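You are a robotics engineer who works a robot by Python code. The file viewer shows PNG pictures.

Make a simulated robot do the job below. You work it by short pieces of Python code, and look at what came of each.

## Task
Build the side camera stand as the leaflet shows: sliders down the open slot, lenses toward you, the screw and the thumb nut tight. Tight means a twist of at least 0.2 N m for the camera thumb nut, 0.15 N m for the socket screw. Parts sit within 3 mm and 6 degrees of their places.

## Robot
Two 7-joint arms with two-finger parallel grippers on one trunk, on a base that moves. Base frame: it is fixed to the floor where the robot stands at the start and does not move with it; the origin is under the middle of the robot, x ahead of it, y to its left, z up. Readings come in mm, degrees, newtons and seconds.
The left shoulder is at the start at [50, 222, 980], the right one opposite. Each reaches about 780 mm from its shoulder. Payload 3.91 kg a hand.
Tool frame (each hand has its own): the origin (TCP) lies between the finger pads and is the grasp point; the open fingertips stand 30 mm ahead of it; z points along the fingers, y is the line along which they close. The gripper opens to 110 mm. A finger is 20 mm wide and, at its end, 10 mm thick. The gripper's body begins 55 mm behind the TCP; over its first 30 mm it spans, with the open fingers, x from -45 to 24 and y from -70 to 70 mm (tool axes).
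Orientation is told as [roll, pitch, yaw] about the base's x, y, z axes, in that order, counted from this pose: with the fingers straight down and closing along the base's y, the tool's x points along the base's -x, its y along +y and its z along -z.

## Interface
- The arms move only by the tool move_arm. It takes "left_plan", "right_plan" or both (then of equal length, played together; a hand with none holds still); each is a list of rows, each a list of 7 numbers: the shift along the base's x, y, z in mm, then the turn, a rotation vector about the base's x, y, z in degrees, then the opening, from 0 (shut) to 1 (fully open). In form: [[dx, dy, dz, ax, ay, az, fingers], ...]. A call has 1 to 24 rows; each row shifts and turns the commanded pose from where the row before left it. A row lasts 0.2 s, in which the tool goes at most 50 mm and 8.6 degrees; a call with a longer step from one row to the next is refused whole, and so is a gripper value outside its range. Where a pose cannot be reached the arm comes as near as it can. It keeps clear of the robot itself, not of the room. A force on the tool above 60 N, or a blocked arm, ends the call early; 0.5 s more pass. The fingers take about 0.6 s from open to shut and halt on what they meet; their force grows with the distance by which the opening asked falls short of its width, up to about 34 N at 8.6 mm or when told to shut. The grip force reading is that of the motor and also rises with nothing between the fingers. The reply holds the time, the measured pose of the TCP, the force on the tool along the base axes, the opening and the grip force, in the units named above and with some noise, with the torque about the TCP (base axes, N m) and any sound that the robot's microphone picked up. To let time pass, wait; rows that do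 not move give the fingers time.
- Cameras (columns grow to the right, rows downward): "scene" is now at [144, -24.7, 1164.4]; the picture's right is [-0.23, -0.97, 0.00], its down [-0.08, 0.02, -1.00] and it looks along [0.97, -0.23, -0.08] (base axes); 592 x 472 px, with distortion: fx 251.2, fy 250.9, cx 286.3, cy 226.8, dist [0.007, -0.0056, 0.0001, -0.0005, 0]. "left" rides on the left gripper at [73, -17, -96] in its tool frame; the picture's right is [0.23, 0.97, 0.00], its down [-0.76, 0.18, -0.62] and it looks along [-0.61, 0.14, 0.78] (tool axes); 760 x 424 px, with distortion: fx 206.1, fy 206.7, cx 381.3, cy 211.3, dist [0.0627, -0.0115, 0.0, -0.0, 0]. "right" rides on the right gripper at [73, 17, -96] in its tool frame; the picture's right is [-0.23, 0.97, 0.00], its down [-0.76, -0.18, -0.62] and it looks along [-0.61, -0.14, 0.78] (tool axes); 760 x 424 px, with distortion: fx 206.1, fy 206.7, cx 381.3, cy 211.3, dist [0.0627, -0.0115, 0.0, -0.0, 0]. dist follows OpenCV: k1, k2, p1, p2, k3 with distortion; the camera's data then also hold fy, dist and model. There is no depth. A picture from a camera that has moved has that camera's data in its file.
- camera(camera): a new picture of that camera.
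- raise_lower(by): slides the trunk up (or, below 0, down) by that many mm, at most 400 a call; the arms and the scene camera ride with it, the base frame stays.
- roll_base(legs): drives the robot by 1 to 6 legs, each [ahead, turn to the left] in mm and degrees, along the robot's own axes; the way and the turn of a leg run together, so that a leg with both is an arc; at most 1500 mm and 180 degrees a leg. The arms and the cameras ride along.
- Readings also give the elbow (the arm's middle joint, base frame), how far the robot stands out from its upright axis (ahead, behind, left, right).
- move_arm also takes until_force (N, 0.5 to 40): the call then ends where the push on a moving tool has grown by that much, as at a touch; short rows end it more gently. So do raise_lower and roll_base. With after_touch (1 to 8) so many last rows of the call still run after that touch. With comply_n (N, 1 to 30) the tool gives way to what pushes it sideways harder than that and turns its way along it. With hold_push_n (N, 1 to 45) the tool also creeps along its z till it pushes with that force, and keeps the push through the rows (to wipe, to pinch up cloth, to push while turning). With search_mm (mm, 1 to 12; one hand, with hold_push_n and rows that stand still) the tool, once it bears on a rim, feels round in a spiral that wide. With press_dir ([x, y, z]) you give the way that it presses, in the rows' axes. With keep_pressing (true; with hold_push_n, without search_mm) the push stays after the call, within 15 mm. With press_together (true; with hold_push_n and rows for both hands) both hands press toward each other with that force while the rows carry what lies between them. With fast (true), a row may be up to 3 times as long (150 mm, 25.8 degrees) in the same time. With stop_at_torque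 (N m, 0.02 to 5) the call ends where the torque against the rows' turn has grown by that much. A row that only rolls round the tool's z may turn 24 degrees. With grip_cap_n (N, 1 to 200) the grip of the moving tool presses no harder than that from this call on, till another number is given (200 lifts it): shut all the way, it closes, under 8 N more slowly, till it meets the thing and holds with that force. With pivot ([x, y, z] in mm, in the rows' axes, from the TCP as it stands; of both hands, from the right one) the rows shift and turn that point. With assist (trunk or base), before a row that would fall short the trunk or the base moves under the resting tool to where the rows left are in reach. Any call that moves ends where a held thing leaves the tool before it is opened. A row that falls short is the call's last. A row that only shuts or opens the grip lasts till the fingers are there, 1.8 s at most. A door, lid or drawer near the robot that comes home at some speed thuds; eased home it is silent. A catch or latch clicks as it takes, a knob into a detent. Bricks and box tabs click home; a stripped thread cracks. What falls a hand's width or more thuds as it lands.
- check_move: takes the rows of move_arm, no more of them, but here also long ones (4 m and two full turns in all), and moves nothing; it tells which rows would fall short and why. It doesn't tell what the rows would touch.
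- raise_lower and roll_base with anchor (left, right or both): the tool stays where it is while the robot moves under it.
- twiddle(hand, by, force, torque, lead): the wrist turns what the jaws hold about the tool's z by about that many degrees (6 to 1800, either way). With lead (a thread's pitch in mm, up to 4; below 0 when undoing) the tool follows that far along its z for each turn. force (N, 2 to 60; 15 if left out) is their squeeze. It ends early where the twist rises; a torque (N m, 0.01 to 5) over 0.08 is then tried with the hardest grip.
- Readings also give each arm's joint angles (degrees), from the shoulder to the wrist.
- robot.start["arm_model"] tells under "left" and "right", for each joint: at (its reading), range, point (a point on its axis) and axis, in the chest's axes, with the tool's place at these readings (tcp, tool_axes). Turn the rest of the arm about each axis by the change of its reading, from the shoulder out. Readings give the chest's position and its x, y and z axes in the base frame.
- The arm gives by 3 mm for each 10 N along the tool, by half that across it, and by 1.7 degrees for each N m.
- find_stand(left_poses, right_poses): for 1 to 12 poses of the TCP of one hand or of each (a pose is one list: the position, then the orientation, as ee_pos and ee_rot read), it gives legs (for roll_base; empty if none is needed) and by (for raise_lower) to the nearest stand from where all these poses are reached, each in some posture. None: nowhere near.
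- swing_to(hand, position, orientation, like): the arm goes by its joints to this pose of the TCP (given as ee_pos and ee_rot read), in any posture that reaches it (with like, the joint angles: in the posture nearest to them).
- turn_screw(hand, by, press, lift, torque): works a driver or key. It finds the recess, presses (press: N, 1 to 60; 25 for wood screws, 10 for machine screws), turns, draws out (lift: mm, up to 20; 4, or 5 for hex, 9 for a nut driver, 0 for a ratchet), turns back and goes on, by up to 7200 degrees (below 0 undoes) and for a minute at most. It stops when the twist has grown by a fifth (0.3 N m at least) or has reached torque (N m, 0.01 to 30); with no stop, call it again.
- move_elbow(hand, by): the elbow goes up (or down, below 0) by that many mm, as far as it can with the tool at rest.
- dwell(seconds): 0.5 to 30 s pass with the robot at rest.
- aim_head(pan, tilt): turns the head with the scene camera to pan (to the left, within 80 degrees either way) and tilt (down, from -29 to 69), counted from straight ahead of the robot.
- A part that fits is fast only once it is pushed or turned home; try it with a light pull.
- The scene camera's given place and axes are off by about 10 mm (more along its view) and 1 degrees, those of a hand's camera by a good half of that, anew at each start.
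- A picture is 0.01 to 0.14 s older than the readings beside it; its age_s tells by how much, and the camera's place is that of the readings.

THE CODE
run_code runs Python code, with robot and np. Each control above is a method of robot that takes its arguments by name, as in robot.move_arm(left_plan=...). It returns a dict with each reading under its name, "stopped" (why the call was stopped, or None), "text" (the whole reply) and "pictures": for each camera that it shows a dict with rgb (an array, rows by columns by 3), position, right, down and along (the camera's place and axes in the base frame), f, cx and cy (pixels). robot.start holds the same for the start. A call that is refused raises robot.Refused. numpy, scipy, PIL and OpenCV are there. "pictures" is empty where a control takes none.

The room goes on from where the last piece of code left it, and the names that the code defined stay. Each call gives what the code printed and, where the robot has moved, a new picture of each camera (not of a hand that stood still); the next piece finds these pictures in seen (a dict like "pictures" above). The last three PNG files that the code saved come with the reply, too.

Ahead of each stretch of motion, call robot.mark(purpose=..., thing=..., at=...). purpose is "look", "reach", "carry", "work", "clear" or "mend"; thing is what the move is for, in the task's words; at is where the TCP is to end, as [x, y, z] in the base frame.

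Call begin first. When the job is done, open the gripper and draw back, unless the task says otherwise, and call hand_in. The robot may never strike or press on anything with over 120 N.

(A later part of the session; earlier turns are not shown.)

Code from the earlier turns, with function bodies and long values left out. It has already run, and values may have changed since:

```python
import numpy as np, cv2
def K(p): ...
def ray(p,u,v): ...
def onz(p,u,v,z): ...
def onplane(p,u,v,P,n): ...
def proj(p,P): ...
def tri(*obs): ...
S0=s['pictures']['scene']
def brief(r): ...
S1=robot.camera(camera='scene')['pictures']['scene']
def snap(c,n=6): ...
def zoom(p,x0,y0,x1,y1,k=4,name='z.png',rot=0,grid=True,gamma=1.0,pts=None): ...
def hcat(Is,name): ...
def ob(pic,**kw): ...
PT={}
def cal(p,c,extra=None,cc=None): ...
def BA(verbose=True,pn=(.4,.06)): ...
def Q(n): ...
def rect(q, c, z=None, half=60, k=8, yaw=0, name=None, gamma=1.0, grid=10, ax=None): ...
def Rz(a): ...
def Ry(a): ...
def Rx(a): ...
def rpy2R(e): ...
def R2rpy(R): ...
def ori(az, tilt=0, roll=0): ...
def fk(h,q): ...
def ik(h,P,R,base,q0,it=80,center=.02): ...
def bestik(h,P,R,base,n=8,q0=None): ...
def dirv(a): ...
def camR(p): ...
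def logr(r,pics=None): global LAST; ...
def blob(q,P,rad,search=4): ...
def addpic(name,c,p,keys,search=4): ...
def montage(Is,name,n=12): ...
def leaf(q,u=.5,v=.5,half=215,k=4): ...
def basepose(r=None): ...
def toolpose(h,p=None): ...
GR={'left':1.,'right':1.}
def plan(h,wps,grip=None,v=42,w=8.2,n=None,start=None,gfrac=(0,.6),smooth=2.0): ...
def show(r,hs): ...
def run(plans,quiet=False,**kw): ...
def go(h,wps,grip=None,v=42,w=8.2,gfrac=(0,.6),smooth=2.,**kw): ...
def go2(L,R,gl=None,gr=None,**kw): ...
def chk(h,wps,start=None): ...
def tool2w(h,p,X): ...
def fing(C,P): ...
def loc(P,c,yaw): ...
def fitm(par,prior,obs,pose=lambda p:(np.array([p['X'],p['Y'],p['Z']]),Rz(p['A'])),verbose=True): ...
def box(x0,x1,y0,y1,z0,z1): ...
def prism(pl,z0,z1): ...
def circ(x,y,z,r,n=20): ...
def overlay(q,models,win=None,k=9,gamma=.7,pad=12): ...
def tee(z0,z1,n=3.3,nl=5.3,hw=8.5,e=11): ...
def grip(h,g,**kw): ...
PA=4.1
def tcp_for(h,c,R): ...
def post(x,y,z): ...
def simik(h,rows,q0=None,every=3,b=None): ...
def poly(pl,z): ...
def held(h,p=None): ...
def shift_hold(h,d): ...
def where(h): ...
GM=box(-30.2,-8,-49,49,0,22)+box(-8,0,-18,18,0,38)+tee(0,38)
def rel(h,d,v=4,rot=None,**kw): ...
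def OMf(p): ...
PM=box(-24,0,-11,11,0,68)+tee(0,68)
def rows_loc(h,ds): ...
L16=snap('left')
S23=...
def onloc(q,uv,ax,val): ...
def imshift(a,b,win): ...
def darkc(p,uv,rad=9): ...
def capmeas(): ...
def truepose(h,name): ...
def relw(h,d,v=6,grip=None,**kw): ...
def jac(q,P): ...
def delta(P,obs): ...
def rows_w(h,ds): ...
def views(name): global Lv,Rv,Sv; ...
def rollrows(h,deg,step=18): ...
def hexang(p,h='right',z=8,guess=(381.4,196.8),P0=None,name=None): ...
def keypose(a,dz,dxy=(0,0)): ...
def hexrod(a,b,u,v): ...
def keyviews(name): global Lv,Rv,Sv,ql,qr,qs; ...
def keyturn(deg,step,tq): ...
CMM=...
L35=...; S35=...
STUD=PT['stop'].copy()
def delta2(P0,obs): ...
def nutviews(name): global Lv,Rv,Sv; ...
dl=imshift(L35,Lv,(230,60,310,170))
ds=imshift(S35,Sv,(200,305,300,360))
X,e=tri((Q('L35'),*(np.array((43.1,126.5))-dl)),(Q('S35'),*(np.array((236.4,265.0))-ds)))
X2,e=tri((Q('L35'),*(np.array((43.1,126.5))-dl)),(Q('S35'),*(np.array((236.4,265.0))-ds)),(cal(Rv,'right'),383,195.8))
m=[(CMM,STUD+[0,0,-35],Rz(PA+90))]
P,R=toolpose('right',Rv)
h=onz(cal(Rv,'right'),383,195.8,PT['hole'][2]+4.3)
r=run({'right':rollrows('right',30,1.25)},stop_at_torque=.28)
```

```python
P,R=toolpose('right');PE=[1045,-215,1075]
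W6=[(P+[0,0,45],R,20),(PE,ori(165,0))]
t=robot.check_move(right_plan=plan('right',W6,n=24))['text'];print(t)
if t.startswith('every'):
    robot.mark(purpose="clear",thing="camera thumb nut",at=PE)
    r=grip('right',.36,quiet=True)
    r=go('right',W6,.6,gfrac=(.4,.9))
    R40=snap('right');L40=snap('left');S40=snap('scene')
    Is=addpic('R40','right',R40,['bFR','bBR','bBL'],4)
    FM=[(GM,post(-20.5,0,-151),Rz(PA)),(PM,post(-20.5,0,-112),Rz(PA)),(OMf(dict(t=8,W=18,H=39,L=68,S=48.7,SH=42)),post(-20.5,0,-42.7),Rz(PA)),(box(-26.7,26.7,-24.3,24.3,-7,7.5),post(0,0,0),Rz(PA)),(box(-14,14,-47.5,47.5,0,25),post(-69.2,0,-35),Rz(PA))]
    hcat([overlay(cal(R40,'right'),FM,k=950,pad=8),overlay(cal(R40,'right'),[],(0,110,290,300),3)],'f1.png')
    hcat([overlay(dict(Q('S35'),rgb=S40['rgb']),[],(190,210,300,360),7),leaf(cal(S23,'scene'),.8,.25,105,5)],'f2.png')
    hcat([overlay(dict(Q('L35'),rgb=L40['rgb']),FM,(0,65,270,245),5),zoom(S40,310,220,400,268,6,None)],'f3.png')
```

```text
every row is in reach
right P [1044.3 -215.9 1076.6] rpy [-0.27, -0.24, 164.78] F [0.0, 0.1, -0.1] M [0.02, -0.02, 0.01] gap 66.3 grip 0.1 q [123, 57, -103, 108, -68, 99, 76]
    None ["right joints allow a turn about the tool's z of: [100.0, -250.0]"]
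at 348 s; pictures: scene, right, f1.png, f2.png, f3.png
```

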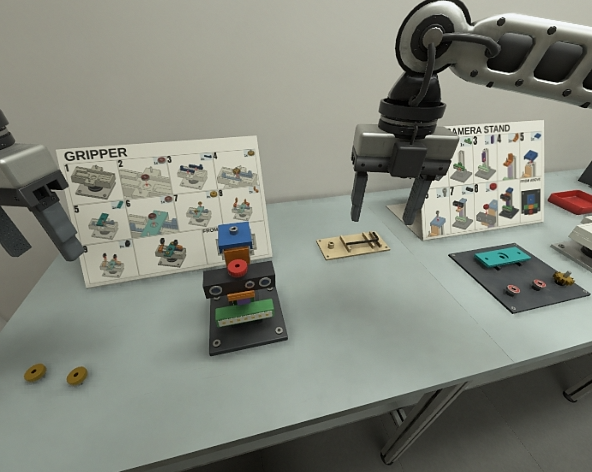

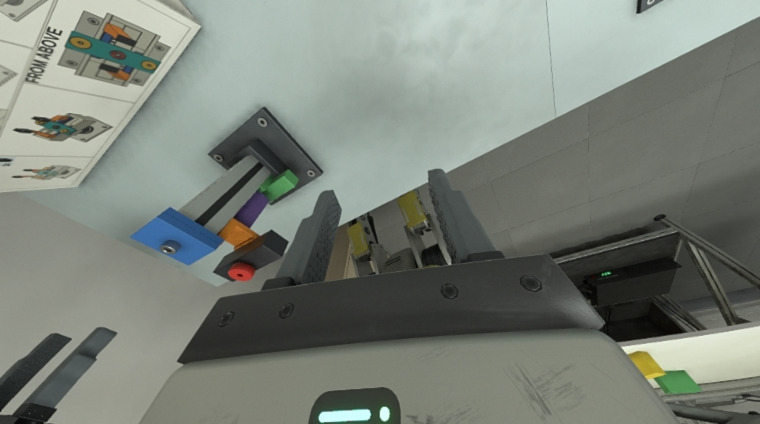

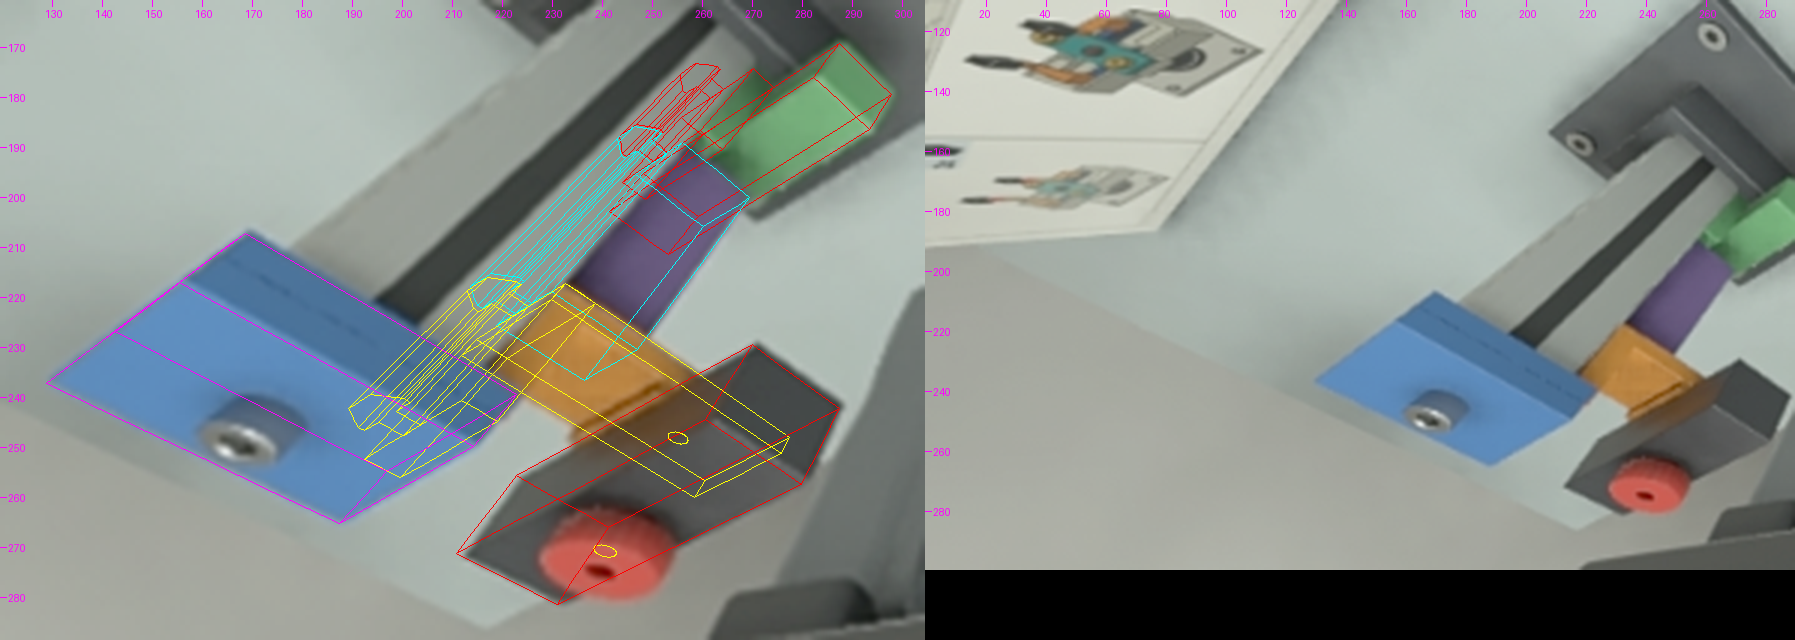

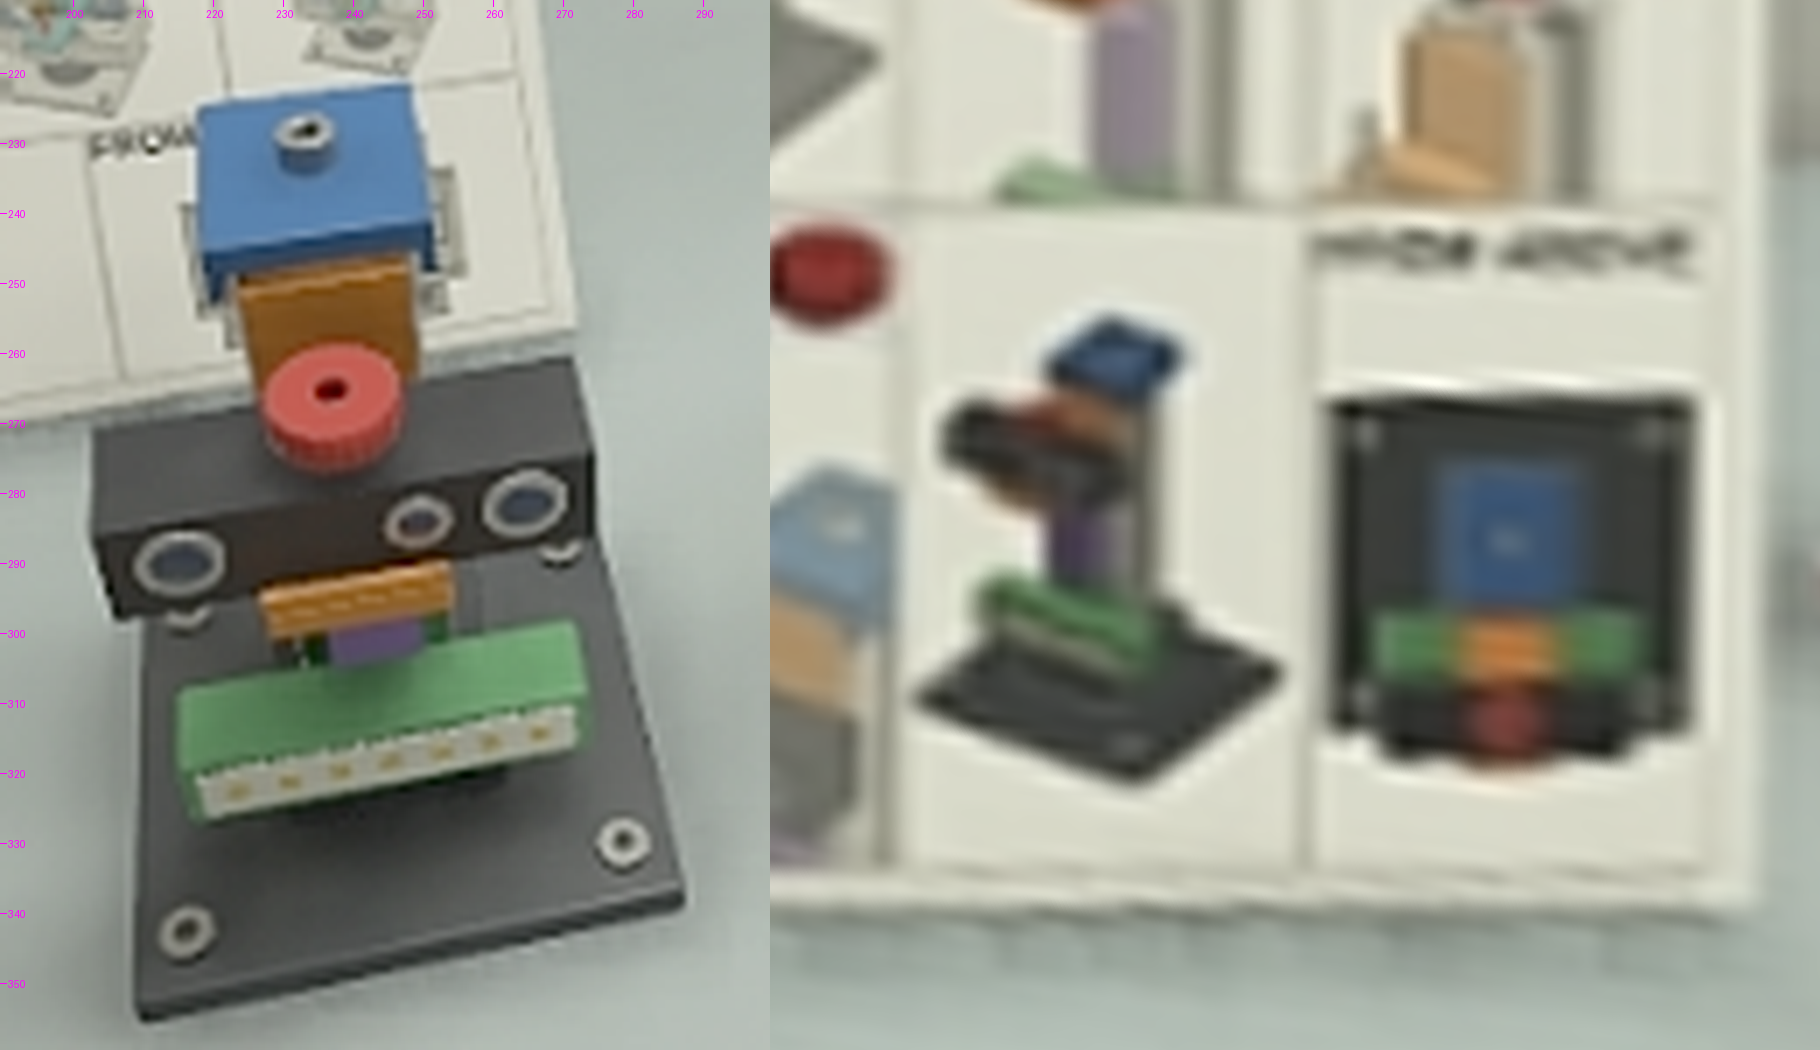

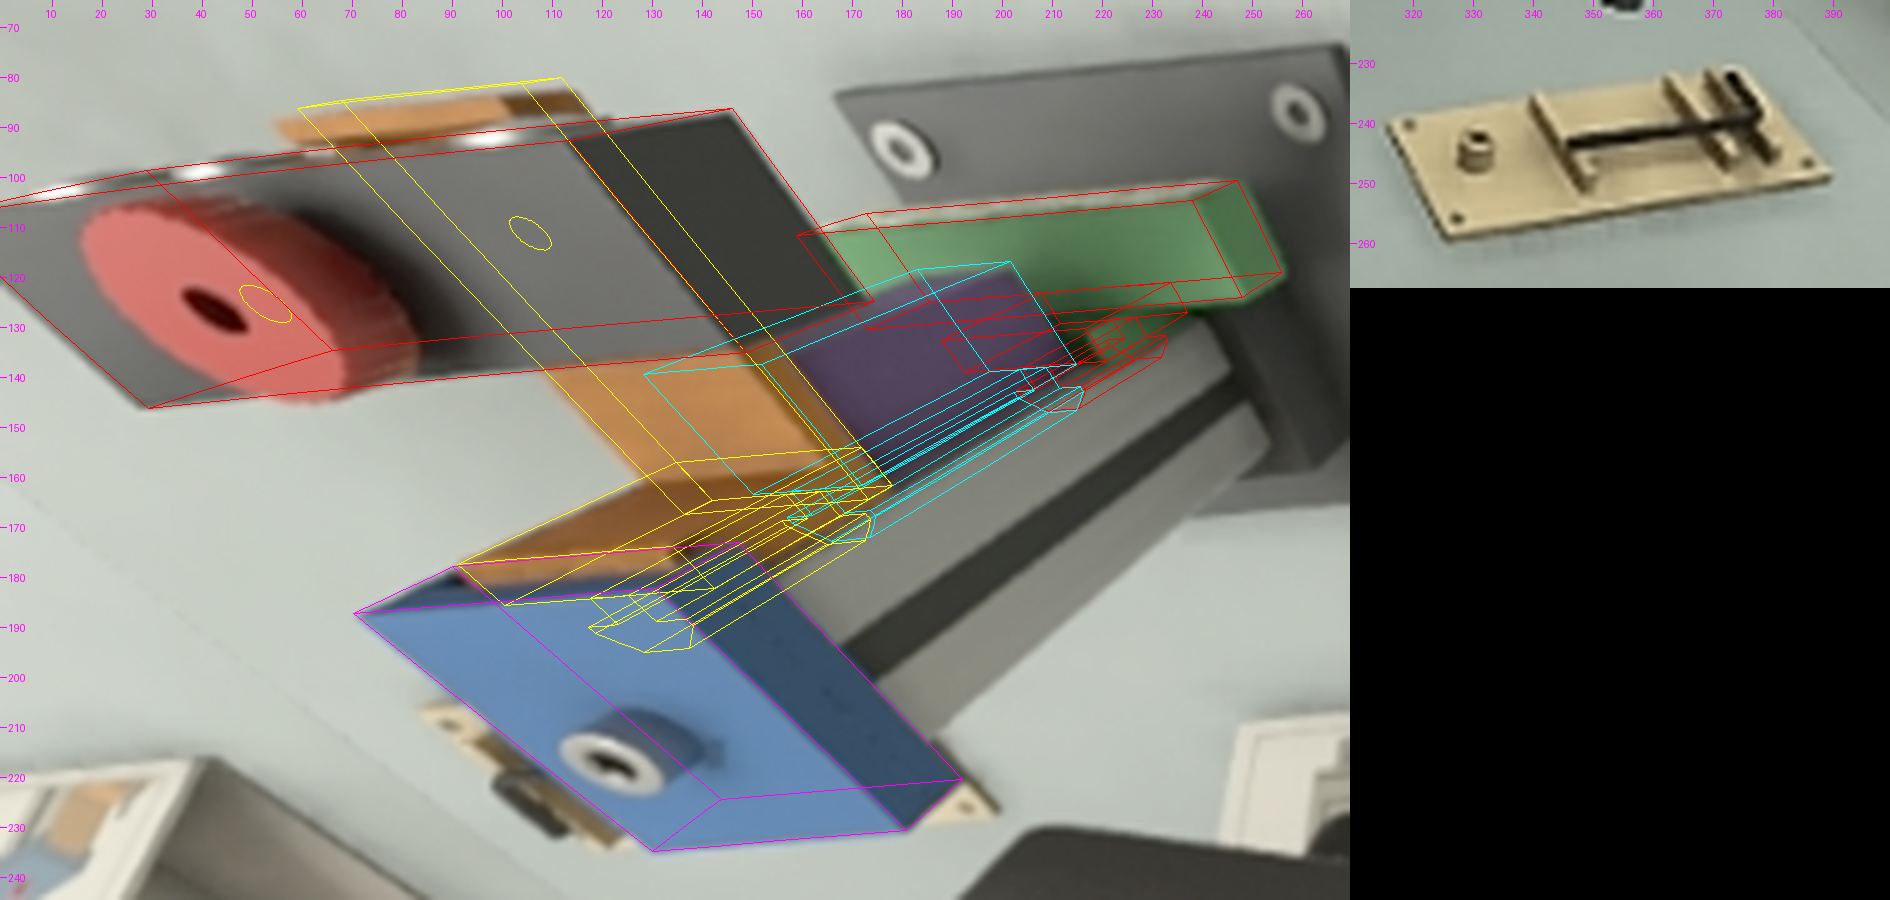

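Request:
hand_in()

```text
Handed in.
```

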